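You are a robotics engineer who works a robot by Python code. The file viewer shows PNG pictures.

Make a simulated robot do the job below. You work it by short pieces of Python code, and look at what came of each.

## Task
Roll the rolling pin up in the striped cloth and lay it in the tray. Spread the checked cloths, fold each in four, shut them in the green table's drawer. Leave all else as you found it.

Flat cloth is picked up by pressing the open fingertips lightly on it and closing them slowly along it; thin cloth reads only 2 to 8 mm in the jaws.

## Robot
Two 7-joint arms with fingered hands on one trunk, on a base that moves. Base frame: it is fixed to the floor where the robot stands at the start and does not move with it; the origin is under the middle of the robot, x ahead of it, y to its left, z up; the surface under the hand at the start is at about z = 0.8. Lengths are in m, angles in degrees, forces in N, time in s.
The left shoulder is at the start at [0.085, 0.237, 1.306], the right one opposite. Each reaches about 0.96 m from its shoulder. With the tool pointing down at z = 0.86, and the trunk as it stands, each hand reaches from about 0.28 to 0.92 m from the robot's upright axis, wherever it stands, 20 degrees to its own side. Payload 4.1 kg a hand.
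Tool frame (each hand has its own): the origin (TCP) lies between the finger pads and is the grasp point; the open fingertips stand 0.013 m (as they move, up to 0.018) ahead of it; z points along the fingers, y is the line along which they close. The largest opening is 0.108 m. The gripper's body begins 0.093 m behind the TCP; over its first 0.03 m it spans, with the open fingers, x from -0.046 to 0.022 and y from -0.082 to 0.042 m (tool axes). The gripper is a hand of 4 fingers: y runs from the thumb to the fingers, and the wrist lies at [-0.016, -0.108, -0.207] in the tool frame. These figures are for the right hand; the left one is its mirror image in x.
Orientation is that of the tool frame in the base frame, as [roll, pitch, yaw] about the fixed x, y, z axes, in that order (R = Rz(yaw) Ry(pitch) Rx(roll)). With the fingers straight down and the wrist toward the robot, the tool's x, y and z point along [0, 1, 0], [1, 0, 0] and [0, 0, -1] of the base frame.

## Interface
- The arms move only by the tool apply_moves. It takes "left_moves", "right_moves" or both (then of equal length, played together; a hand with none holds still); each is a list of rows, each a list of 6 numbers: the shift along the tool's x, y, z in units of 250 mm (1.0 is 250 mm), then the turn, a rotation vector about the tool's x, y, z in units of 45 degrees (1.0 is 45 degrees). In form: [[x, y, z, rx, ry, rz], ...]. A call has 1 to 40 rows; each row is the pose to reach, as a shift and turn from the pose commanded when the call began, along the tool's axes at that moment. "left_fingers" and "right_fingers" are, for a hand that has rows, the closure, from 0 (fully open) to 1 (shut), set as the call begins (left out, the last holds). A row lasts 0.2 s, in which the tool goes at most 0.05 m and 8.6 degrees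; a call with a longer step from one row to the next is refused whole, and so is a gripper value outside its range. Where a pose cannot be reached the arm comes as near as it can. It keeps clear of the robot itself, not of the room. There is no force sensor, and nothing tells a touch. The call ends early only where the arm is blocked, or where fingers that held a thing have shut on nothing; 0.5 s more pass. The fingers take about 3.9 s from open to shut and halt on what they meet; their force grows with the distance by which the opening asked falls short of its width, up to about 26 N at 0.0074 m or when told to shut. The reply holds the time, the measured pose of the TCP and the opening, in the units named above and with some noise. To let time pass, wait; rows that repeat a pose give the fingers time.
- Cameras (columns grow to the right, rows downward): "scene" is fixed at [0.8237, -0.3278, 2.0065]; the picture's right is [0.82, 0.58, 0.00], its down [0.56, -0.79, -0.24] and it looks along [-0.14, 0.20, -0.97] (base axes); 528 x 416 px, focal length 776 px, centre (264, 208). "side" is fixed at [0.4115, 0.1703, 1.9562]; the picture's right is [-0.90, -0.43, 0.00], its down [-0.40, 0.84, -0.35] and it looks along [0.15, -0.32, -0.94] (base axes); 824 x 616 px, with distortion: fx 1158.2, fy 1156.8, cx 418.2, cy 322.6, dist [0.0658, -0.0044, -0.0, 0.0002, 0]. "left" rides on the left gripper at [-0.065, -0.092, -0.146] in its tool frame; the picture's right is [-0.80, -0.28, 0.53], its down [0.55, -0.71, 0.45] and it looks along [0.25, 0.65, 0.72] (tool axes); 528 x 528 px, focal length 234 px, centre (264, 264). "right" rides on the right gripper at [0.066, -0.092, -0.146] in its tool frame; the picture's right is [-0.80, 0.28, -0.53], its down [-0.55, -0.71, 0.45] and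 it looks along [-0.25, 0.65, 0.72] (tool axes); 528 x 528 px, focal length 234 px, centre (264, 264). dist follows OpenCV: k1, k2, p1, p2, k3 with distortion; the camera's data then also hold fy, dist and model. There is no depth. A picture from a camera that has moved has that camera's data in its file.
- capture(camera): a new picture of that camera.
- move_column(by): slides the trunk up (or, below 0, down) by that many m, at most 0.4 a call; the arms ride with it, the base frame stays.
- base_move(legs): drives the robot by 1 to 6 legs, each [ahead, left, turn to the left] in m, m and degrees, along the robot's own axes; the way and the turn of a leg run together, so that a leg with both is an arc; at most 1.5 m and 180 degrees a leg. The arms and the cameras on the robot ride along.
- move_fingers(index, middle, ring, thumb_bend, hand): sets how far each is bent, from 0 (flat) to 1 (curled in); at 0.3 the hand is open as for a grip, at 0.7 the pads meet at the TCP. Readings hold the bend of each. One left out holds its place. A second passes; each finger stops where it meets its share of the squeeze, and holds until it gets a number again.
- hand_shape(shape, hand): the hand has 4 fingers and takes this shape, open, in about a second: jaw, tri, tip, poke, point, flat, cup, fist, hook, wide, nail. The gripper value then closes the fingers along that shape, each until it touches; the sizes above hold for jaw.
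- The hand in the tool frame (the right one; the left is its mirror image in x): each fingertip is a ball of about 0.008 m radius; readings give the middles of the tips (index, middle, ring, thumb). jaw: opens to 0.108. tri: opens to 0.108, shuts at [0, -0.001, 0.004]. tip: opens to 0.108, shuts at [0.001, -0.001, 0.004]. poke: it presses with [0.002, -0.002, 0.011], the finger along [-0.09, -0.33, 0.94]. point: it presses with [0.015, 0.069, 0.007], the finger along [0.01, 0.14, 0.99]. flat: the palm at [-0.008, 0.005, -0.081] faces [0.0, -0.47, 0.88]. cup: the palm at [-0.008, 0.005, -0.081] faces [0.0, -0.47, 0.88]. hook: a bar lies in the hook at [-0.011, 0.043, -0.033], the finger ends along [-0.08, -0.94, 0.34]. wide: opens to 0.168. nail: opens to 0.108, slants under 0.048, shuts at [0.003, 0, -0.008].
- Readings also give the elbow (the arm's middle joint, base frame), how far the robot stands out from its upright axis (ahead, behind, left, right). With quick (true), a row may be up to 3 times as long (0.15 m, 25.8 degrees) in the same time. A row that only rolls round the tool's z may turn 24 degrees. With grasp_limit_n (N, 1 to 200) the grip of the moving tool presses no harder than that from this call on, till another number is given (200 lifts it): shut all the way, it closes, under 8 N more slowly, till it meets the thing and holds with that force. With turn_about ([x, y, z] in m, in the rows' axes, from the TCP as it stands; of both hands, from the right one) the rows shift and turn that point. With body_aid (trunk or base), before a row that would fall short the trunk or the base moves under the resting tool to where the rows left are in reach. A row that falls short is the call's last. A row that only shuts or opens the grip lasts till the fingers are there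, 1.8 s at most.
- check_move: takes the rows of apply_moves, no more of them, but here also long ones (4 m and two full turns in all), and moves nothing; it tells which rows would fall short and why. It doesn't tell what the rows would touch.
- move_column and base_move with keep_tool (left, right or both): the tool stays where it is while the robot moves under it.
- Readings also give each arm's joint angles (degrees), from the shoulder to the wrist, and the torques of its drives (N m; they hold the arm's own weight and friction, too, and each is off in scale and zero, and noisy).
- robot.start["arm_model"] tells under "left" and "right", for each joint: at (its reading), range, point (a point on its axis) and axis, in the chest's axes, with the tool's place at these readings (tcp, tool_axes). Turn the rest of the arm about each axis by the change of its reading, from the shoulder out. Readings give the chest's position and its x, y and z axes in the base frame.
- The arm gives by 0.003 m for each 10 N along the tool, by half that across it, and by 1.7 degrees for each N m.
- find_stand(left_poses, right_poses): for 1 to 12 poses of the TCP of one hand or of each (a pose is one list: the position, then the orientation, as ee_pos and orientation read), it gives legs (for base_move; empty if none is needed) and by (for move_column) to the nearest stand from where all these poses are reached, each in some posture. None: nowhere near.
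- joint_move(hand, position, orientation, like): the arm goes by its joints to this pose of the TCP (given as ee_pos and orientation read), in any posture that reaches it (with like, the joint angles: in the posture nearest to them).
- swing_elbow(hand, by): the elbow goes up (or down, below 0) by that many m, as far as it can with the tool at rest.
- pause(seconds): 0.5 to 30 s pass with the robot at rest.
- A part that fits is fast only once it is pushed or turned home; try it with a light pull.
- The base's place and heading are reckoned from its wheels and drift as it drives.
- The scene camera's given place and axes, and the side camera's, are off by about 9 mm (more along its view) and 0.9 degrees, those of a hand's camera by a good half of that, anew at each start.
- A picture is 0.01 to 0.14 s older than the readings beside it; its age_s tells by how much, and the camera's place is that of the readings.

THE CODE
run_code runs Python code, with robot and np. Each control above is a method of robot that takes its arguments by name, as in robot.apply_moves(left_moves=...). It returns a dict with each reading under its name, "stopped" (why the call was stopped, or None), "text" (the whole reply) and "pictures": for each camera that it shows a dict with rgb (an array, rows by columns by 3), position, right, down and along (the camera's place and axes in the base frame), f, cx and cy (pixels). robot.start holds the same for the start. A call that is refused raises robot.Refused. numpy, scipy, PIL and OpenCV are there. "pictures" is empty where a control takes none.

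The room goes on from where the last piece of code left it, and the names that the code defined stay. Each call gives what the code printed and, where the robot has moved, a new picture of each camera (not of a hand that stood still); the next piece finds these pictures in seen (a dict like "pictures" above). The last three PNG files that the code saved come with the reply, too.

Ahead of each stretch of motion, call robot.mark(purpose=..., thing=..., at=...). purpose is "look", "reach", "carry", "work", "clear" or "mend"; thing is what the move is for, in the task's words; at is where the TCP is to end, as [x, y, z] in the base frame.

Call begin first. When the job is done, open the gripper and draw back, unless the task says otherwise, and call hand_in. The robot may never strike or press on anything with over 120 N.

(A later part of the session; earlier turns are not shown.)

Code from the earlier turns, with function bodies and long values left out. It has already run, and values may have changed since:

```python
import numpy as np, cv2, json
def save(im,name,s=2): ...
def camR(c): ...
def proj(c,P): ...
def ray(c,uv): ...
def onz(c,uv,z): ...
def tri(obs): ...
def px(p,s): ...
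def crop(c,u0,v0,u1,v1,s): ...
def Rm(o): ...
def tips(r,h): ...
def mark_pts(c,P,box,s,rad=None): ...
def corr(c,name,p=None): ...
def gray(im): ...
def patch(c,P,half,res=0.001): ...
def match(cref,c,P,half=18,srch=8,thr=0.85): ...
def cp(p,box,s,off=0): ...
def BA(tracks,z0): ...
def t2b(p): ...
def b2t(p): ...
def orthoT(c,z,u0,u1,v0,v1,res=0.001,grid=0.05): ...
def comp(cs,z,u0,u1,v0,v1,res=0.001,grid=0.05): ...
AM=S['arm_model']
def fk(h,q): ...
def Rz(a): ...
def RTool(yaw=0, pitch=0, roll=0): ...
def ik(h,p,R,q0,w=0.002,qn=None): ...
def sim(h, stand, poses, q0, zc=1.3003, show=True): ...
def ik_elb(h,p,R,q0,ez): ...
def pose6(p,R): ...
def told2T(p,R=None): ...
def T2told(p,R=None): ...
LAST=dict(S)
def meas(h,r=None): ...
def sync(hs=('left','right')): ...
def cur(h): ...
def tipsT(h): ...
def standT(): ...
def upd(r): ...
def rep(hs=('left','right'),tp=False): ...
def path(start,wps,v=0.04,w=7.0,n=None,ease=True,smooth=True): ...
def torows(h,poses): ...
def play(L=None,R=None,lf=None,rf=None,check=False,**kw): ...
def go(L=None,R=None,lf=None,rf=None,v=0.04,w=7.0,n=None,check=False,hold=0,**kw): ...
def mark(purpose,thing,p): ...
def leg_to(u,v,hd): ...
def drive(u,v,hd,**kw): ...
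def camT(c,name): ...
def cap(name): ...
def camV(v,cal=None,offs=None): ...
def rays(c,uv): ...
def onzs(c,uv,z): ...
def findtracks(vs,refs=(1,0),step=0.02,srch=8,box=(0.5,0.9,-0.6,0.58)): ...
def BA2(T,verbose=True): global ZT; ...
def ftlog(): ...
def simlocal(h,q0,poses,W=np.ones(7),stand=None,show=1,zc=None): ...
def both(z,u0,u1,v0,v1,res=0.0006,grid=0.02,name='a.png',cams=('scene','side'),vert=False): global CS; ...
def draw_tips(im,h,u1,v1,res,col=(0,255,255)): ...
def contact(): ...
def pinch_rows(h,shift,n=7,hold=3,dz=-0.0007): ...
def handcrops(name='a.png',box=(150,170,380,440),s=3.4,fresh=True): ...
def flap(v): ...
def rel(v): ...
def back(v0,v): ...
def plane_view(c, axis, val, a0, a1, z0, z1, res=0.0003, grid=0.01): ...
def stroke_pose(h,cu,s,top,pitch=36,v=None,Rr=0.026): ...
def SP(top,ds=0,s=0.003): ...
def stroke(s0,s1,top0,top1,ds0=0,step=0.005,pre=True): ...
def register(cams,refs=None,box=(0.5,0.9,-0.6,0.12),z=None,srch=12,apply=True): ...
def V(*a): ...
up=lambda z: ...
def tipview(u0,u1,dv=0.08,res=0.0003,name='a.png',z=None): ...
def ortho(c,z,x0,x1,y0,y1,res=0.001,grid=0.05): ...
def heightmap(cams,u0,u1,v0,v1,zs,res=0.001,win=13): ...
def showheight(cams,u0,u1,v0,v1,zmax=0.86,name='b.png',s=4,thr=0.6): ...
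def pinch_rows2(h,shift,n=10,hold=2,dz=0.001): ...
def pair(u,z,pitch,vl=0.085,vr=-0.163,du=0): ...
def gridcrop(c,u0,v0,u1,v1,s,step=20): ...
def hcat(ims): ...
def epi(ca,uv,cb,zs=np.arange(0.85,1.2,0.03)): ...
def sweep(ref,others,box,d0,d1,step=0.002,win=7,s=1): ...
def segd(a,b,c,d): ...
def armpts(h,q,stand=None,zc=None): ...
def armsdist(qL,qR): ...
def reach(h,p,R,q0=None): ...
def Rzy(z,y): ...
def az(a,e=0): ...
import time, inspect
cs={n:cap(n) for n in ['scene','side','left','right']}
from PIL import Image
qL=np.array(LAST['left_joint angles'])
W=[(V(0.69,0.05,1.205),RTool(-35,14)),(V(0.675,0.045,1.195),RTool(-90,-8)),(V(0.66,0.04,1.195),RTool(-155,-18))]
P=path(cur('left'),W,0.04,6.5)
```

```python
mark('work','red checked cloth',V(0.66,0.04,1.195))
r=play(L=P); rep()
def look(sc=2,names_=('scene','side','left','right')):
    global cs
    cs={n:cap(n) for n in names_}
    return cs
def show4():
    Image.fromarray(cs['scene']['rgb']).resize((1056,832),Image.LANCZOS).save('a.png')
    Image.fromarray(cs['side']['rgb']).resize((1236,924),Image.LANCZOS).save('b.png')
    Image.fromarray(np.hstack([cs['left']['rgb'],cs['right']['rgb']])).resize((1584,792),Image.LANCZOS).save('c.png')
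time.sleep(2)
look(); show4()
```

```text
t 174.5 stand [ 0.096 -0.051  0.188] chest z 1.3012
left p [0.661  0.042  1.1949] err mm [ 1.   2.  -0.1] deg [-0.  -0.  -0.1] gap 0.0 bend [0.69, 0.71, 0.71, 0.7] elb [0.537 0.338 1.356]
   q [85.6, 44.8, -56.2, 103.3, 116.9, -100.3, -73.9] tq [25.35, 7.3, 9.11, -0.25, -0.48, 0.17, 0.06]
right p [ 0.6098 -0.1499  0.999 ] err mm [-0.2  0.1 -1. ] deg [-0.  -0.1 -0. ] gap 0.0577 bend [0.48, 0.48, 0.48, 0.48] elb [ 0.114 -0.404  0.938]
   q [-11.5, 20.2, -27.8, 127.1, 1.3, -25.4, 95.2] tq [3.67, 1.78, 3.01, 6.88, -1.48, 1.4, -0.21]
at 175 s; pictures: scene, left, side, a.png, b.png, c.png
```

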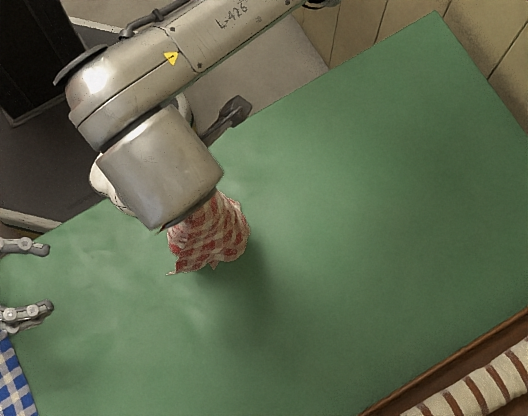

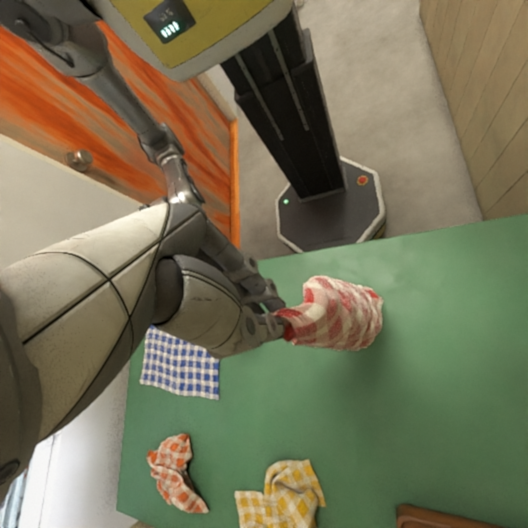

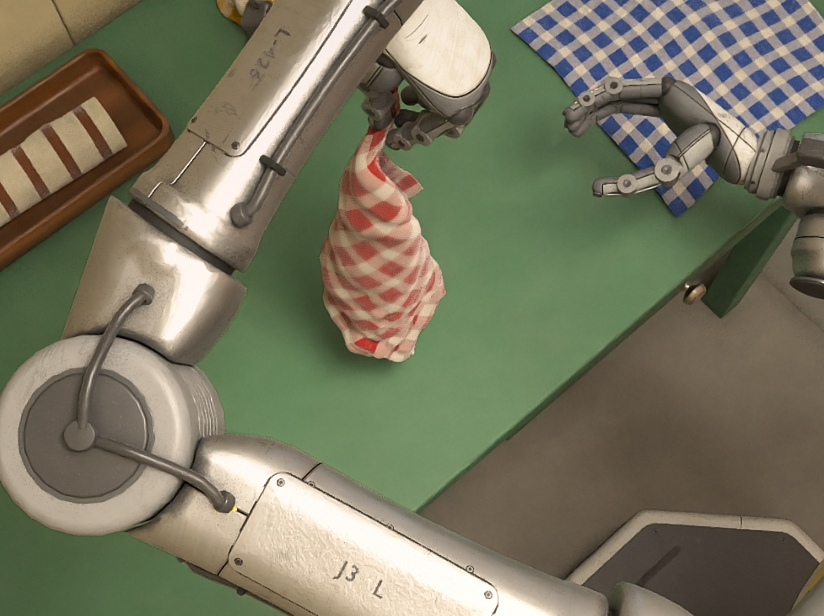

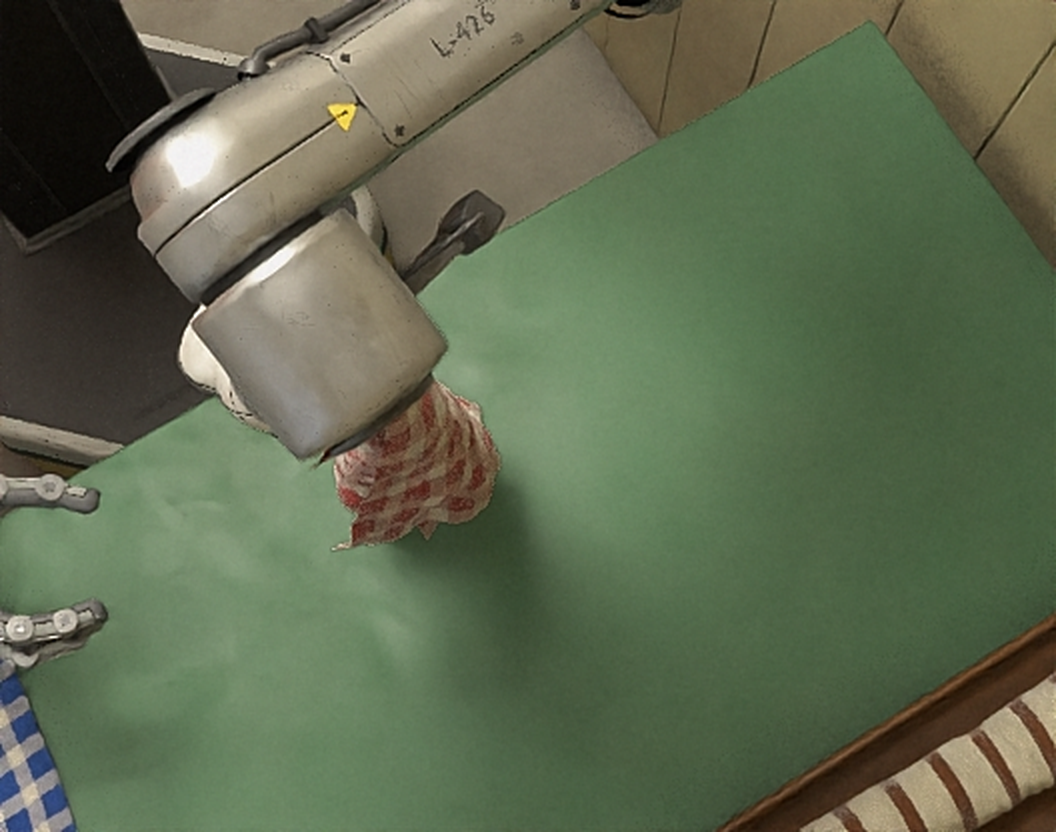

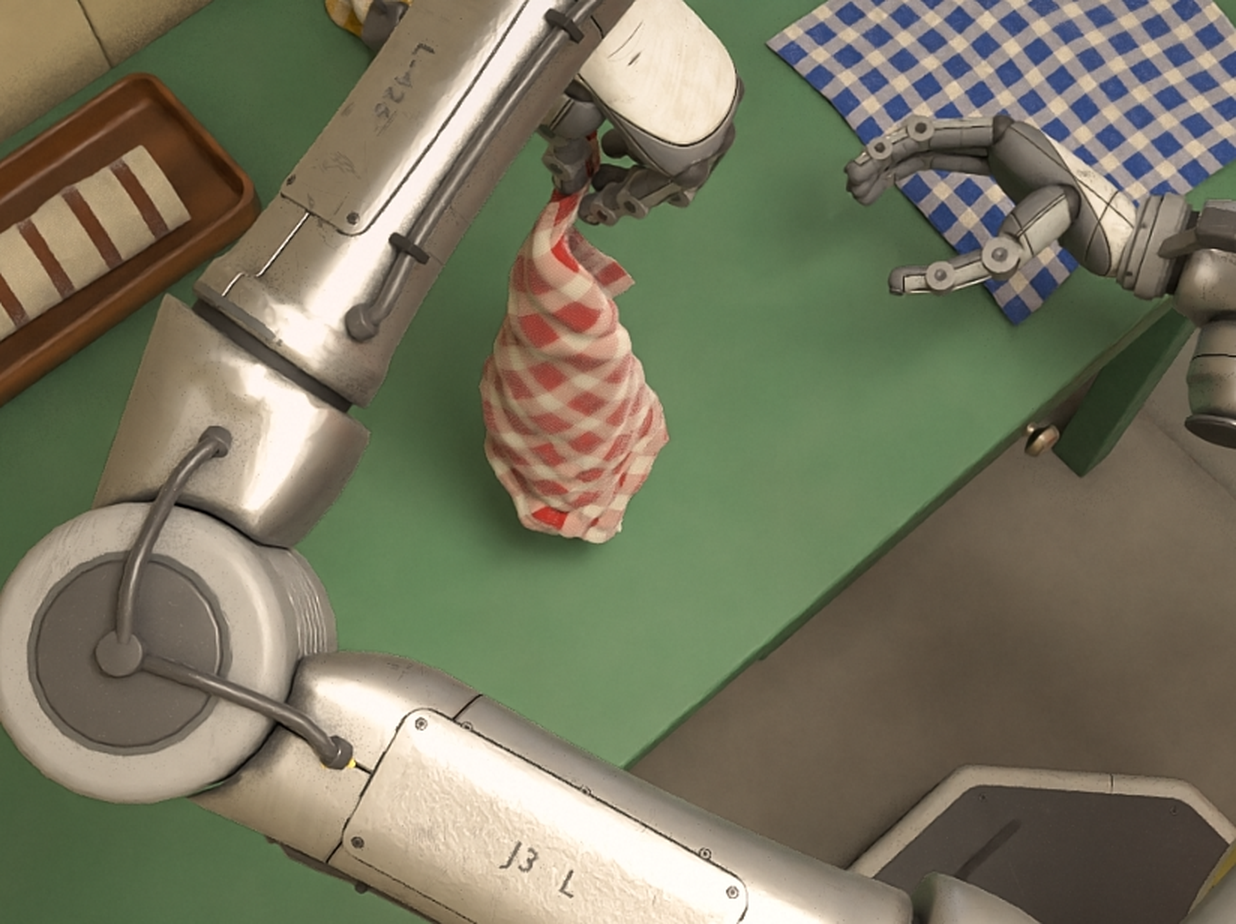

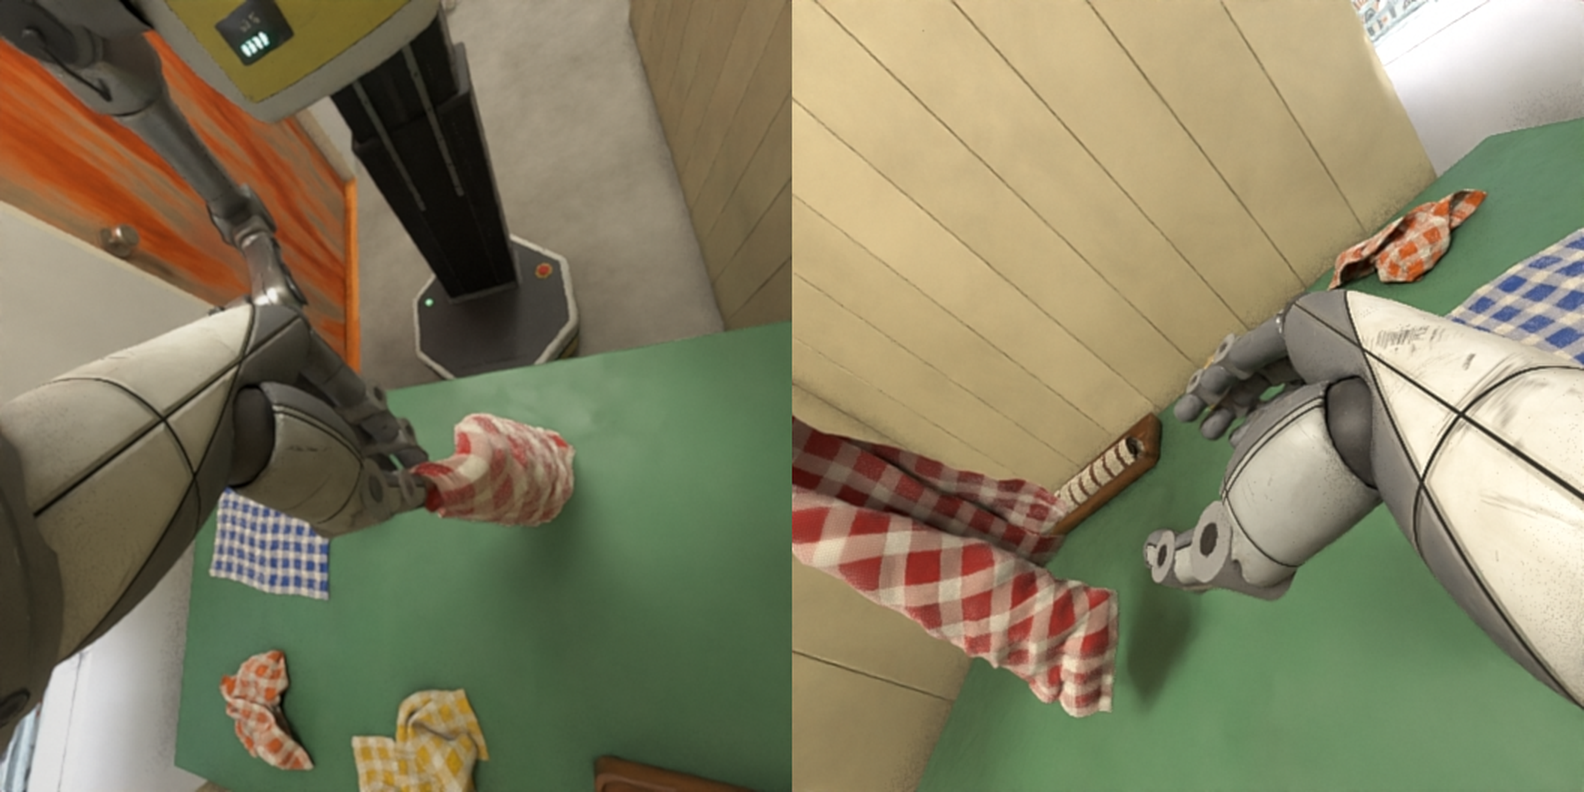

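```python
look()
t=tri([(cs['scene'],(166.5,274.5)),(cs['side'],(422.7,188.7))]); print(t)
P1=t[0] if isinstance(t,tuple) else t
print(proj(cs['right'],P1))
save(hcat([crop(cs['scene'],150,180,260,290,7),crop(cs['side'],340,120,450,230,7)]),'a.png',1)
save(crop(cs['right'],0,260,260,490,5),'b.png',1)
```

```text
(array([ 0.6873, -0.0087,  0.9853]), [array([-0.7, -0. ]), array([-0.9,  0.3])])
(array([187.3445, 337.2723]), array(0.292))
at 175 s; pictures: a.png, b.png
```

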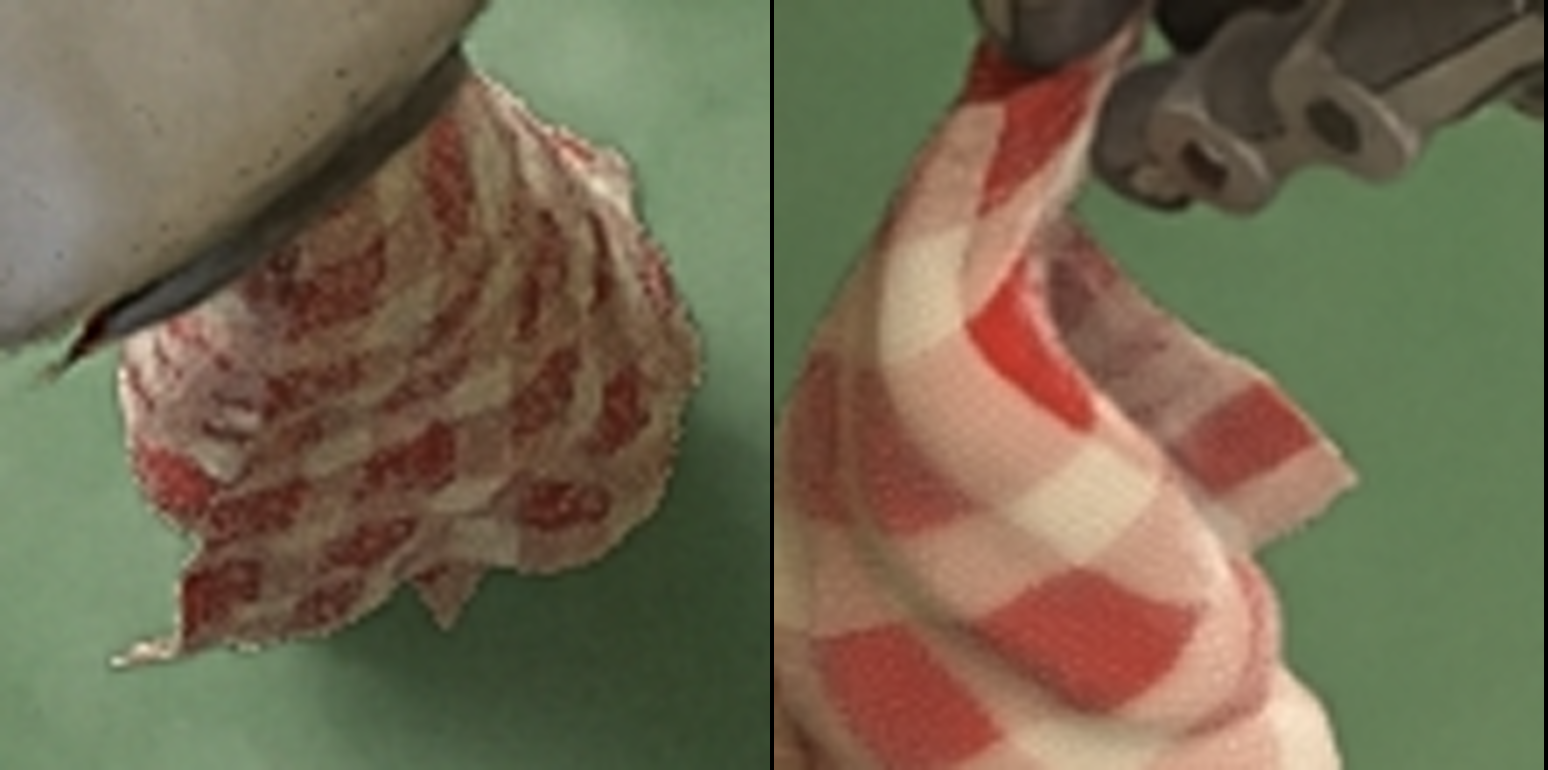

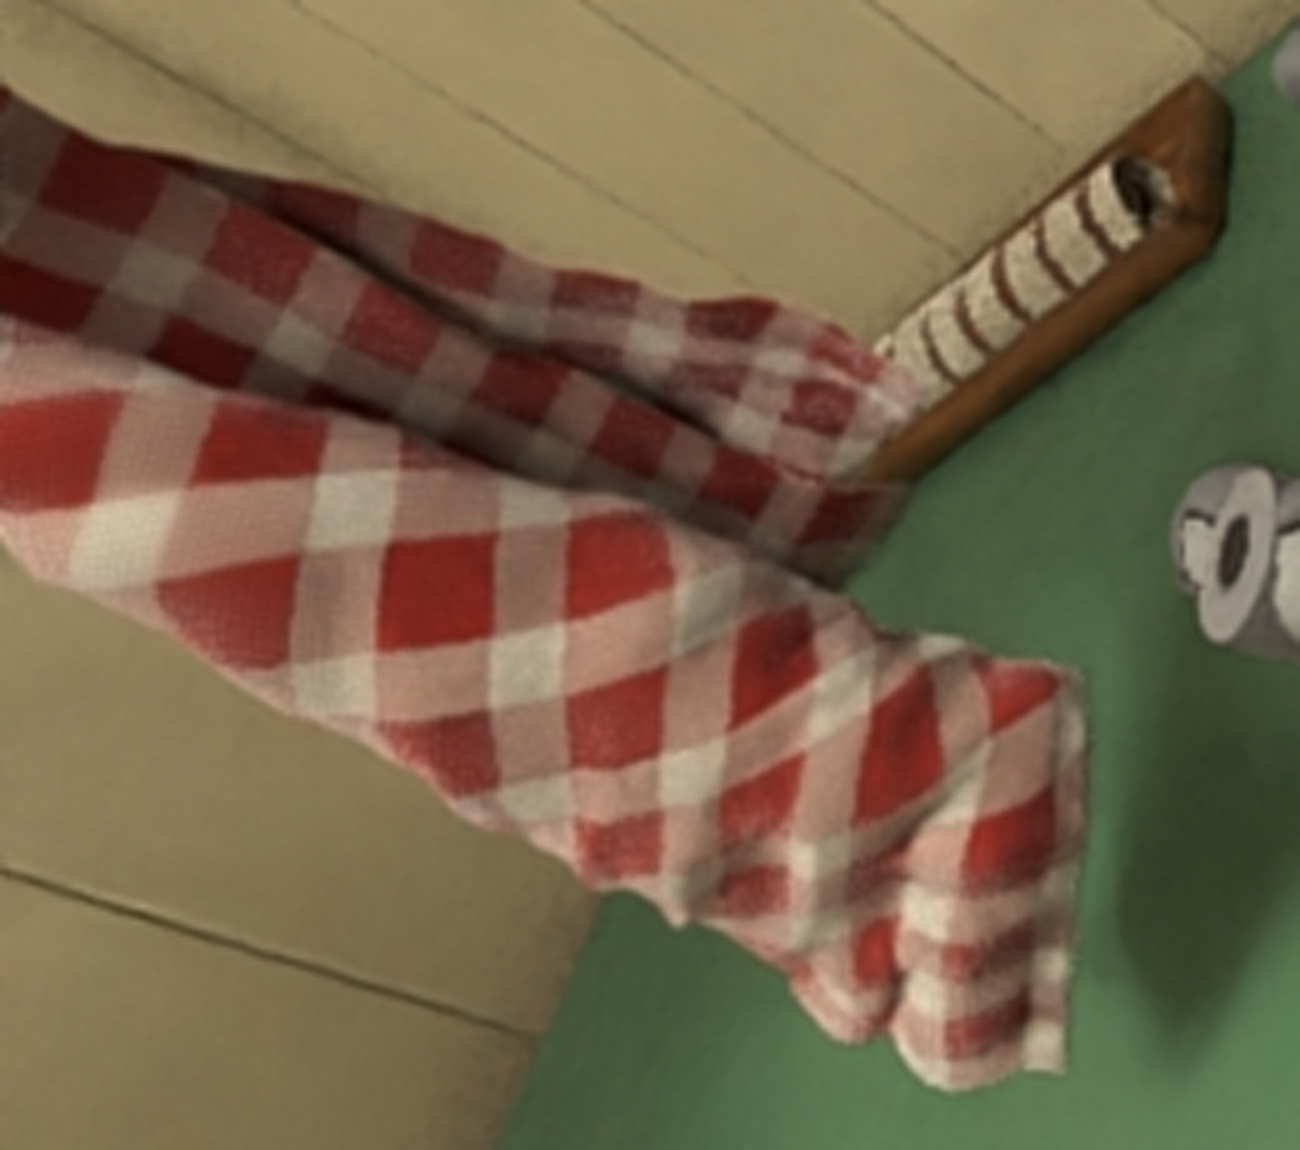

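```python
for rr in [(182.4,356.3),(176,329)]:
    p,e=tri([(cs['side'],(423.2,188.0)),(cs['right'],rr)]); print(np.round(p,4),e,proj(cs['scene'],p)[0])
    for ss in [(165.5,274.2),(213.3,269)]:
        p,e=tri([(cs['scene'],ss),(cs['right'],rr)]); print('   ',ss,np.round(p,4),e,proj(cs['side'],p)[0])
p,e=tri([(cs['scene'],(165.5,274.2)),(cs['side'],(423.2,188.0))]); print(p,e)
ims=[plane_view(cs[n],'u',0.688,-0.04,0.10,0.90,1.12,0.0003,0.02) for n in ('side','right','scene')]
save(hcat(ims),'a.png',1)
```

```text
[ 0.6767 -0.004   0.9843] [array([ 2.2, 12. ]), array([  1., -10.])] [165.0454 266.0358]
    (165.5, 274.2) [ 0.6775 -0.0027  0.9765] [array([ 1.5, -7.3]), array([ 5.6, -6.9])] [423.816  204.0443]
    (213.3, 269) [0.7084 0.0494 0.9564] [array([ 0. , -0.2]), array([ 0.1, -0.1])] [361.3883 223.9898]
[ 0.6847 -0.0077  1.0014] [array([-0.4, -4.6]), array([-0.5,  3.6])] [163.8923 270.4687]
    (165.5, 274.2) [ 0.69   -0.008   1.0026] [array([ 0.1, -0.3]), array([ 0.2, -0.2])] [419.3162 178.8159]
    (213.3, 269) [0.7219 0.0409 0.9885] [array([-2.1,  7.8]), array([-5.6,  6. ])] [357.3644 193.8144]
[ 0.6867 -0.0093  0.9869] [array([-0.4, -0. ]), array([-0.6,  0.2])]
at 175 s; pictures: a.png
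```

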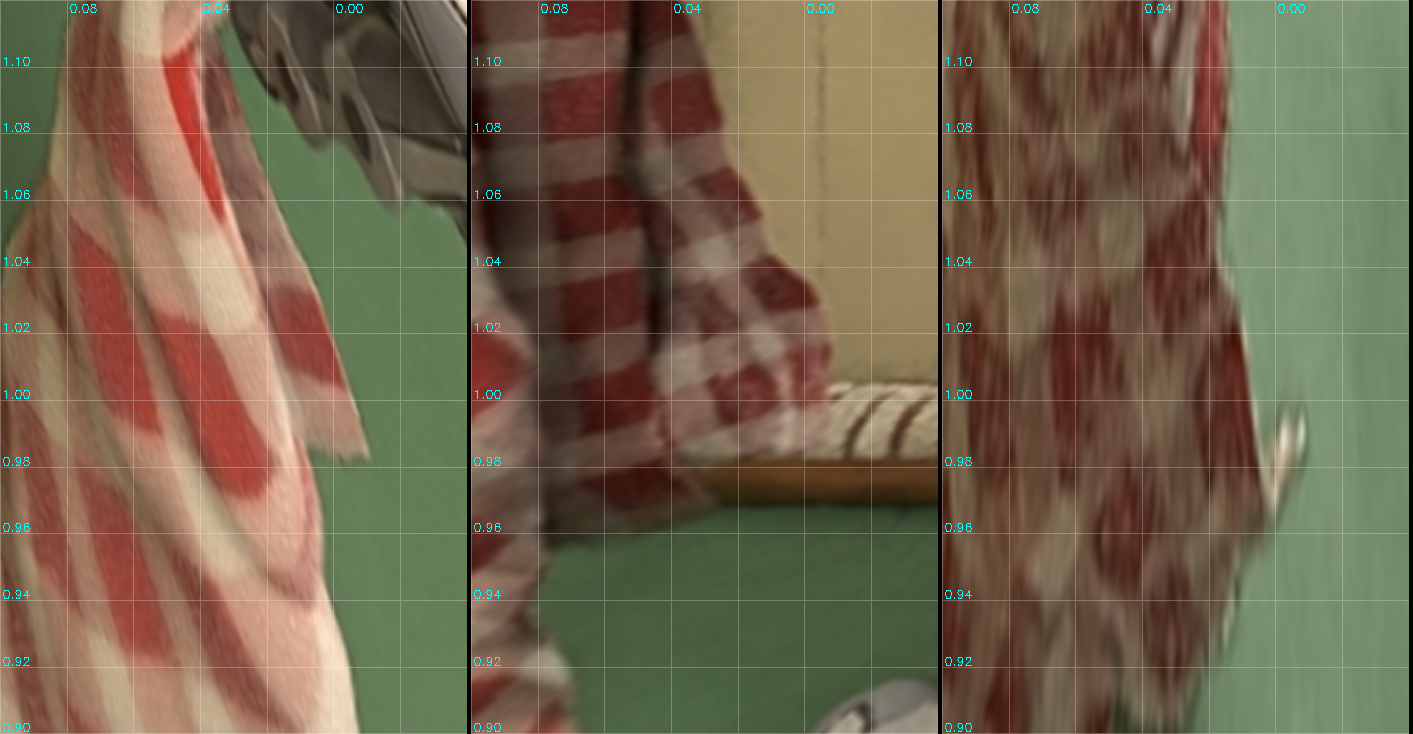

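```python
Rg=RTool(-18,0,85); pg=V(0.696,0.012,1.006)
W=[(pg-Rg[:,2]*0.07,Rg),(pg,Rg)]
P=path(cur('right'),W,0.03,6)
o=simlocal('right',LAST['right_joint angles'],P,show=3); print(armsdist(np.array(LAST['left_joint angles']),o[-1][0]))
mark('reach','red checked cloth',pg)
r=play(R=P,rf=0.58); rep()
time.sleep(1.0); look()
tp=tipsT('right')
def tipcrop(c,P,half=55,s=7):
    m=proj(c,np.mean(P,0))[0].astype(int); H,Wd=c['rgb'].shape[:2]
    x0=int(np.clip(m[0]-half,0,Wd-2*half)); y0=int(np.clip(m[1]-half,0,H-2*half))
    return mark_pts(c,P,(x0,y0,x0+2*half,y0+2*half),s)
save(hcat([tipcrop(cs['scene'],tp),tipcrop(cs['side'],tp,77,5)]),'a.png',1)
save(tipcrop(cs['right'],tp,130,4),'b.png',1)
```

```text
0 [ 0.62  -0.139  1.003] err 0.000 [ -9  19 -29 125   2 -26  95] elb [ 0.132 -0.401  0.934]
3 [ 0.667 -0.07   1.012] err 0.000 [  1  14 -32 116   4 -24  95] elb [ 0.201 -0.368  0.926]
6 [0.694 0.003 1.007] err 0.000 [  6   5 -34 107   1 -24  93] elb [ 0.232 -0.302  0.922]
7 [0.696 0.012 1.006] err 0.000 [  6   3 -34 106   0 -23  93] elb [ 0.233 -0.292  0.922]
0.24590704241362893
t 177.1 stand [ 0.096 -0.051  0.188] chest z 1.3007
left p [0.6612 0.0415 1.1945] err mm [ 1.2  1.5 -0.5] deg [-0.   0.1 -0. ] gap 0.0 bend [0.69, 0.71, 0.71, 0.7] elb [0.539 0.337 1.356]
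   q [85.6, 44.8, -56.2, 103.2, 116.9, -100.4, -73.7] tq [26.16, 7.14, 9.57, -1.32, -0.48, 0.04, 0.14]
right p [0.6962 0.0127 1.0055] err mm [ 0.2  0.7 -0.5] deg [-0.2 -0.2 -0. ] gap 0.0451 bend [0.52, 0.53, 0.53, 0.54] elb [ 0.231 -0.291  0.921]
   q [5.7, 3.5, -33.6, 106.9, 0.2, -23.3, 92.5] tq [6.95, -3.93, 1.07, 6.92, -1.56, 1.48, -0.24]
at 177 s; pictures: scene, right, side, a.png, b.png
```

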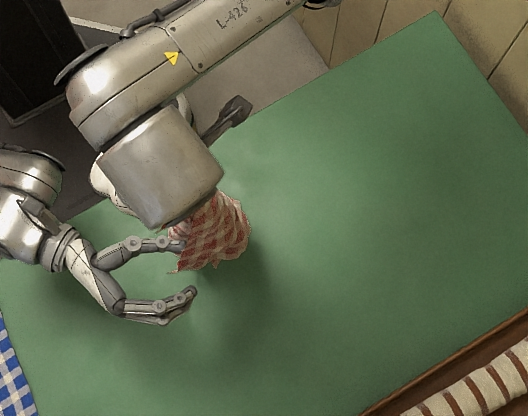

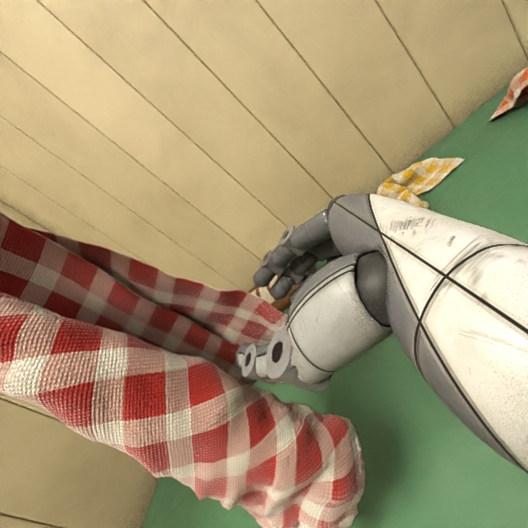

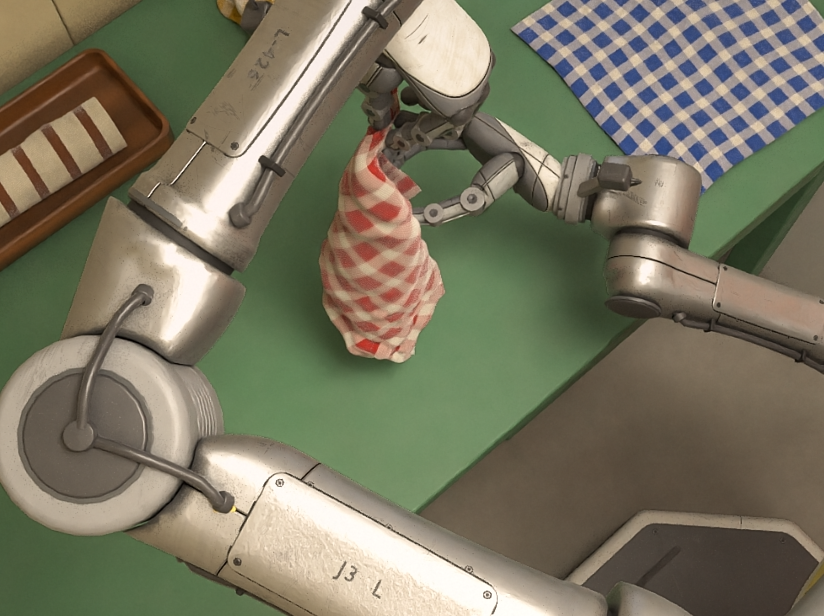

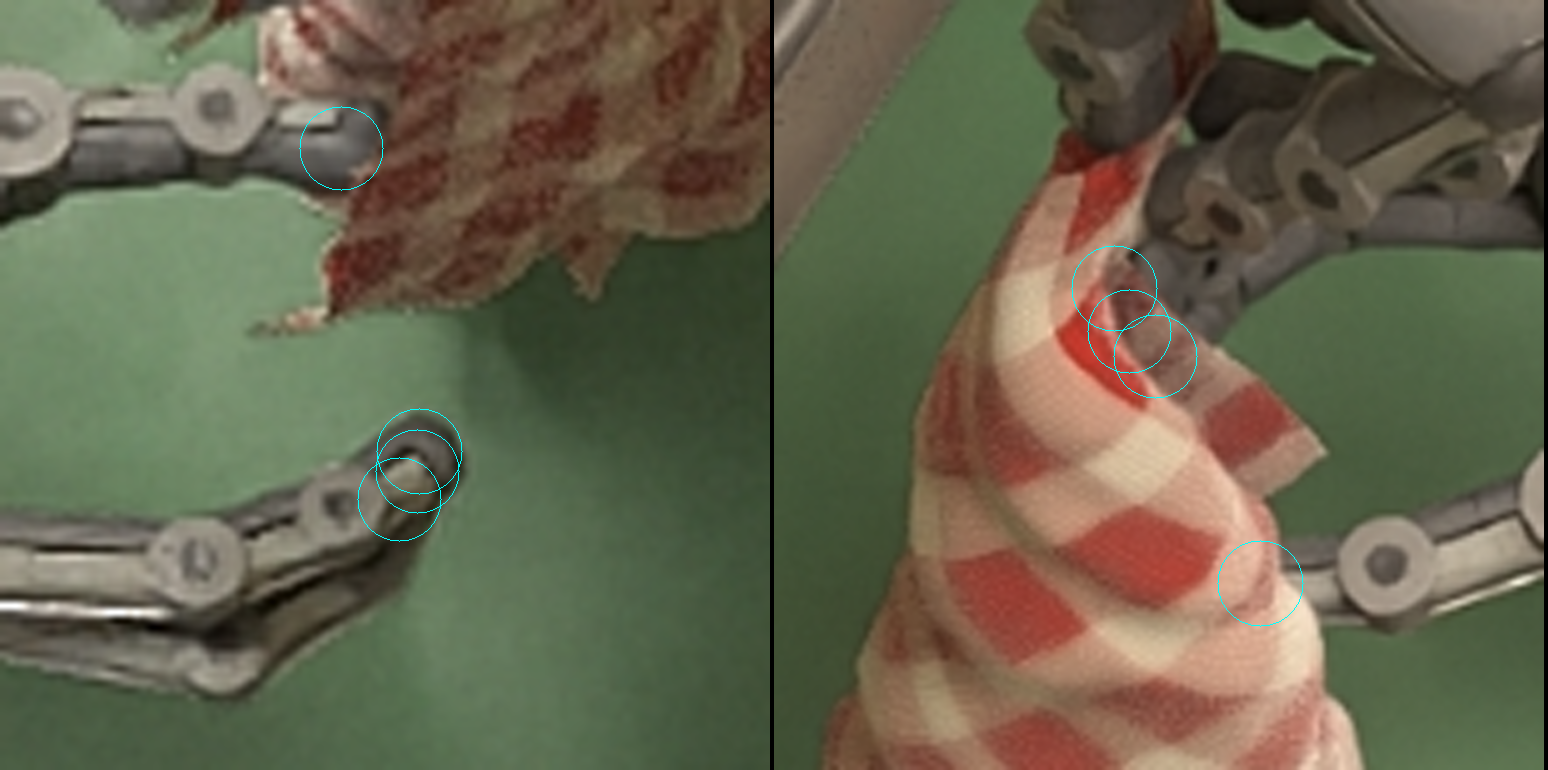

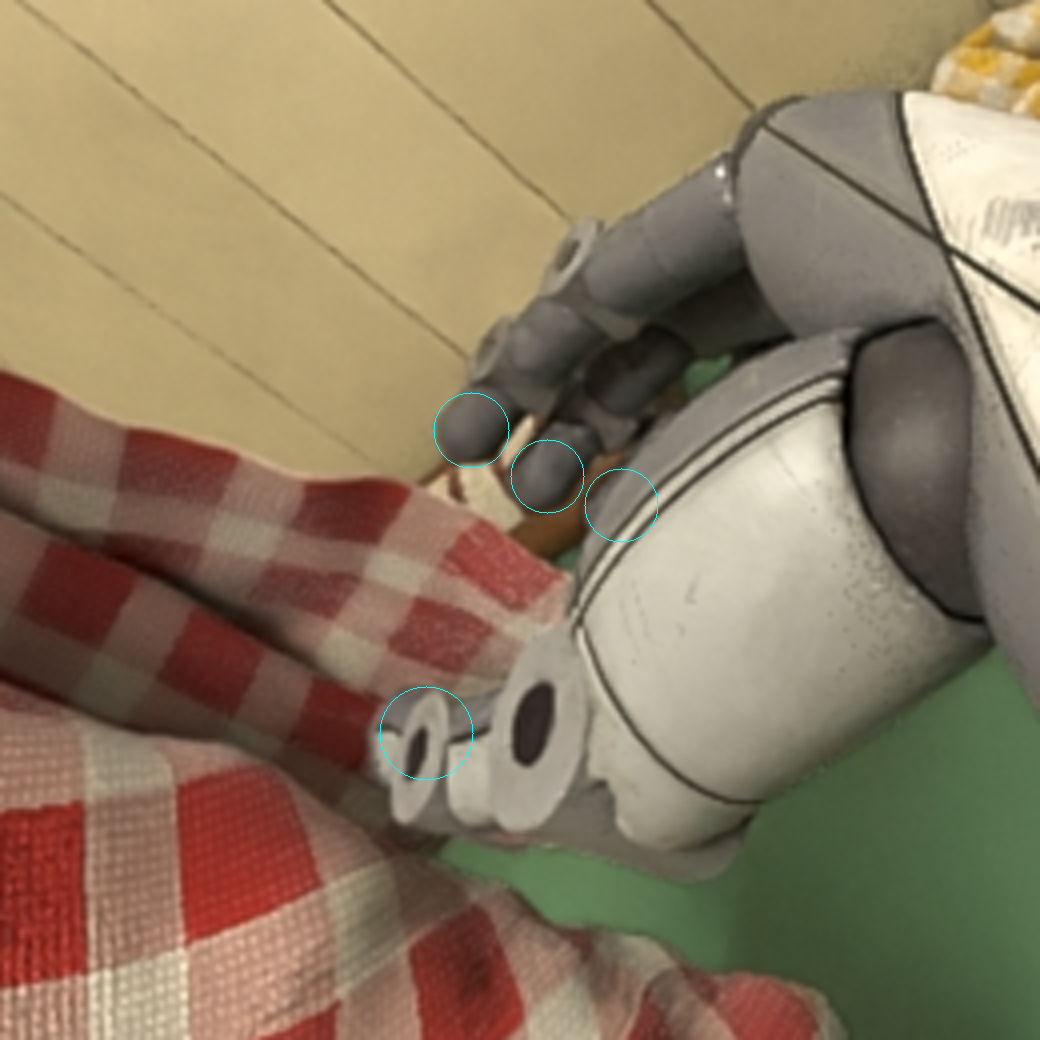

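```python
mark('reach','red checked cloth',pg)
p,R=cur('right'); pg2=p+R[:,2]*0.003
r=play(R=[(pg2,R)],rf=1.0,grasp_limit_n=7); print(r['stopped']); rep(('right',),True)
print(r['right_fingertips'])
look(); tp=tipsT('right')
save(hcat([tipcrop(cs['scene'],tp),tipcrop(cs['side'],tp,77,5)]),'a.png',1)
save(tipcrop(cs['right'],tp,130,4),'b.png',1)
```

```text
None
t 177.8 stand [ 0.096 -0.051  0.188] chest z 1.3007
right p [0.6966 0.0152 1.0052] err mm [-0.3  0.4 -0.5] deg [-0.2 -0.2 -0. ] gap 0.0288 bend [0.6, 0.59, 0.59, 0.59] elb [ 0.232 -0.288  0.921]
   q [5.8, 3.1, -33.6, 106.6, 0.0, -23.3, 92.4] tq [7.82, -3.69, 1.12, 7.1, -1.44, 1.36, -0.15]
   tips [[0.0091, 0.0192, 0.0039], [-0.0095, 0.0234, 0.0044], [-0.0282, 0.022, 0.0011], [-0.0014, -0.0242, 0.0035]] z [1.014  0.9954 0.9771 1.0034]
[[0.0091, 0.0192, 0.0039], [-0.0095, 0.0234, 0.0044], [-0.0282, 0.022, 0.0011], [-0.0014, -0.0242, 0.0035]]
at 178 s; pictures: scene, right, side, a.png, b.png
```

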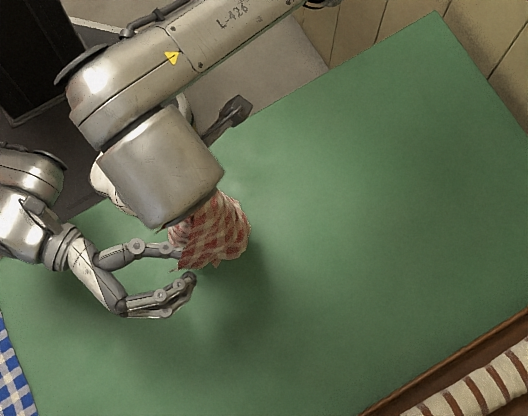

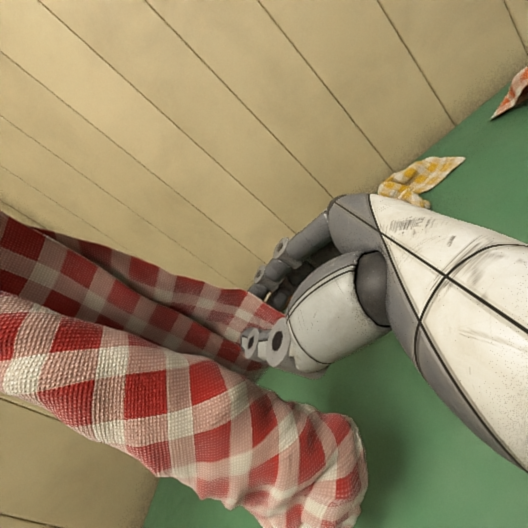

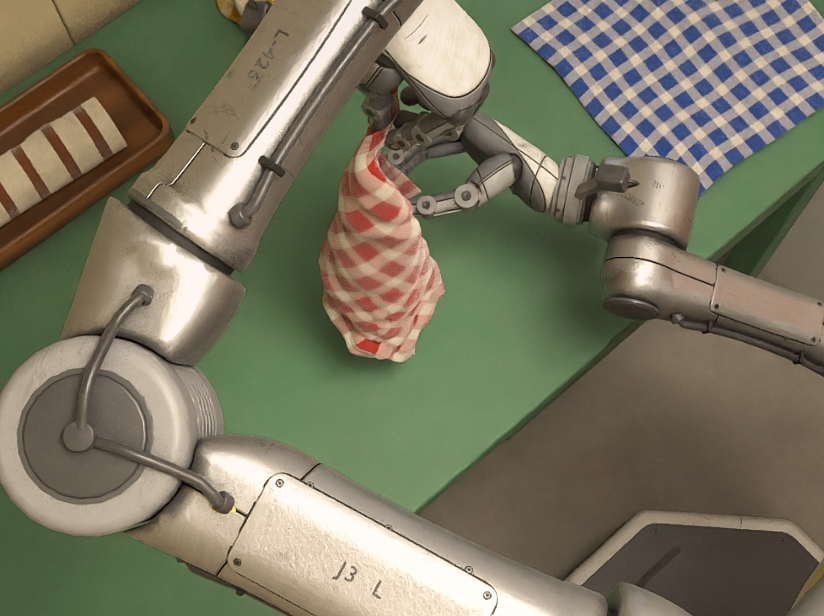

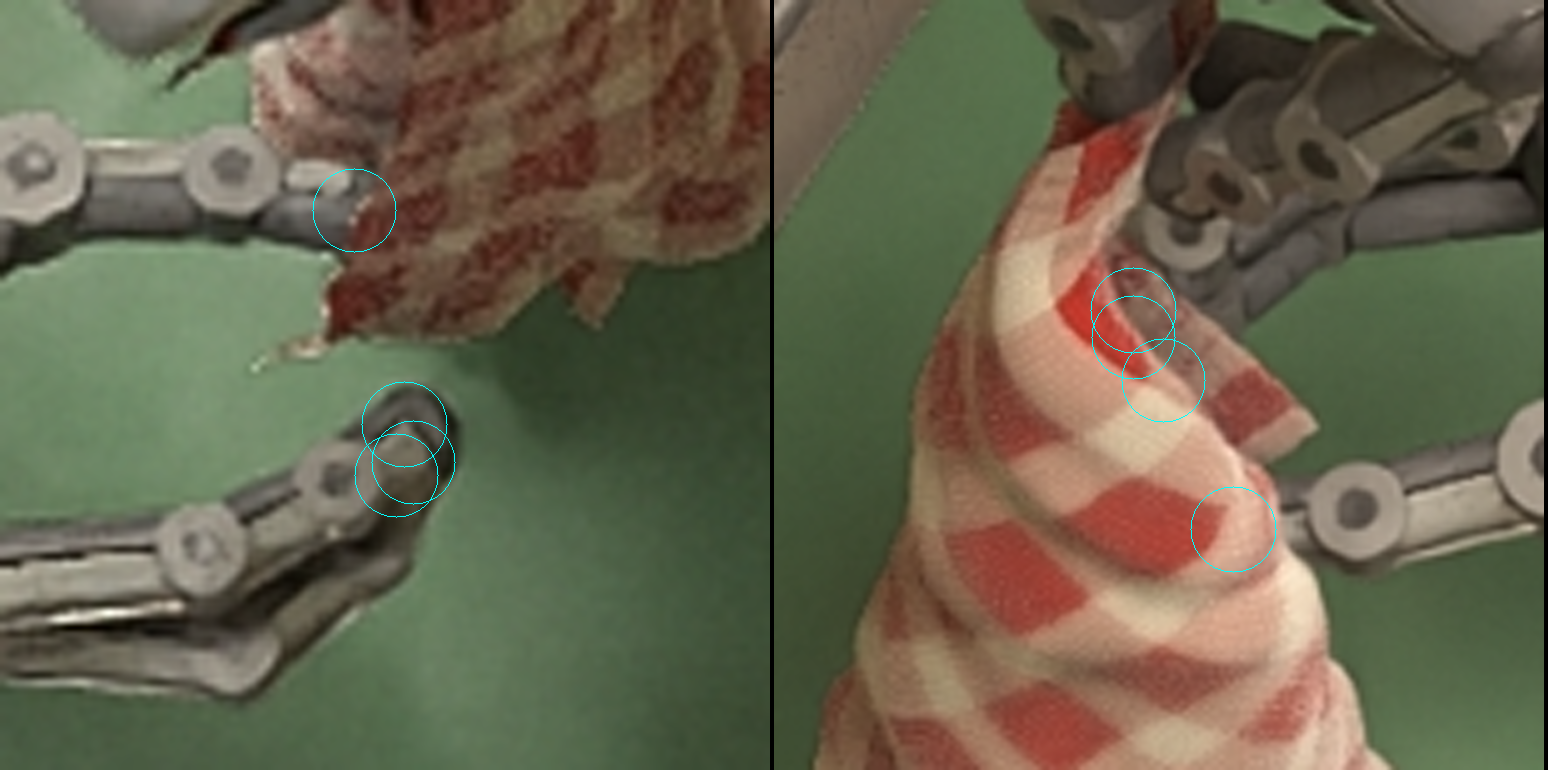

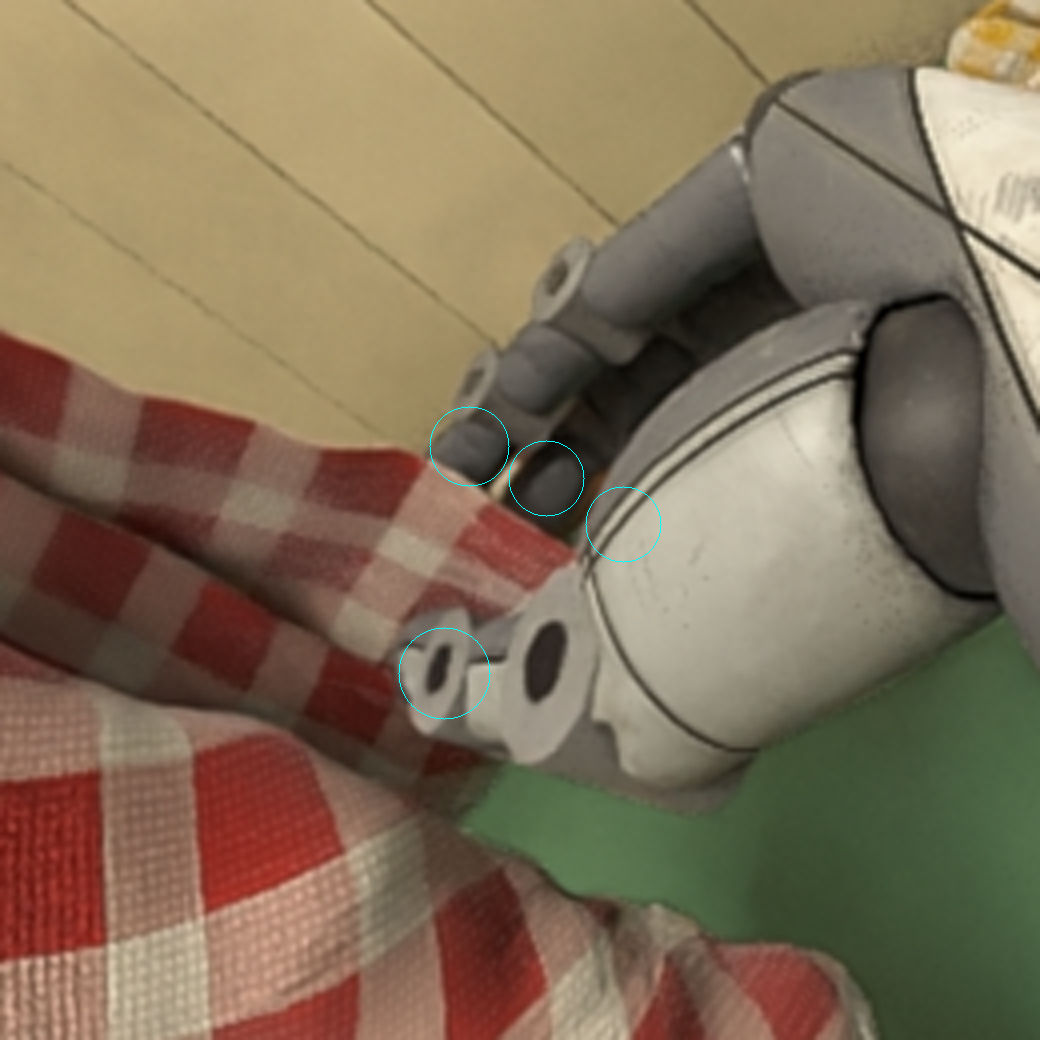

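```python
r=play(R=[cur('right')],rf=1.0,grasp_limit_n=7); print(r['stopped']); rep(('right',),True)
look(); tp=tipsT('right')
save(hcat([tipcrop(cs['scene'],tp),tipcrop(cs['side'],tp,77,5)]),'a.png',1)
save(tipcrop(cs['right'],tp,130,4),'b.png',1)
```

```text
None
t 180.4 stand [ 0.096 -0.051  0.188] chest z 1.3007
right p [0.6966 0.015  1.0052] err mm [-0.3  0.2 -0.5] deg [-0.2 -0.2 -0. ] gap 0.0 bend [0.69, 0.7, 0.72, 0.7] elb [ 0.232 -0.288  0.921]
   q [5.8, 3.1, -33.6, 106.6, 0.1, -23.3, 92.4] tq [7.61, -3.22, 1.2, 7.01, -1.43, 1.38, -0.15]
   tips [[0.0096, 0.0038, 0.0039], [-0.0092, 0.0055, 0.0054], [-0.028, 0.0002, 0.0018], [0.0013, -0.0087, 0.0035]] z [1.0144 0.9956 0.9772 1.0062]
at 180 s; pictures: scene, right, side, a.png, b.png
```

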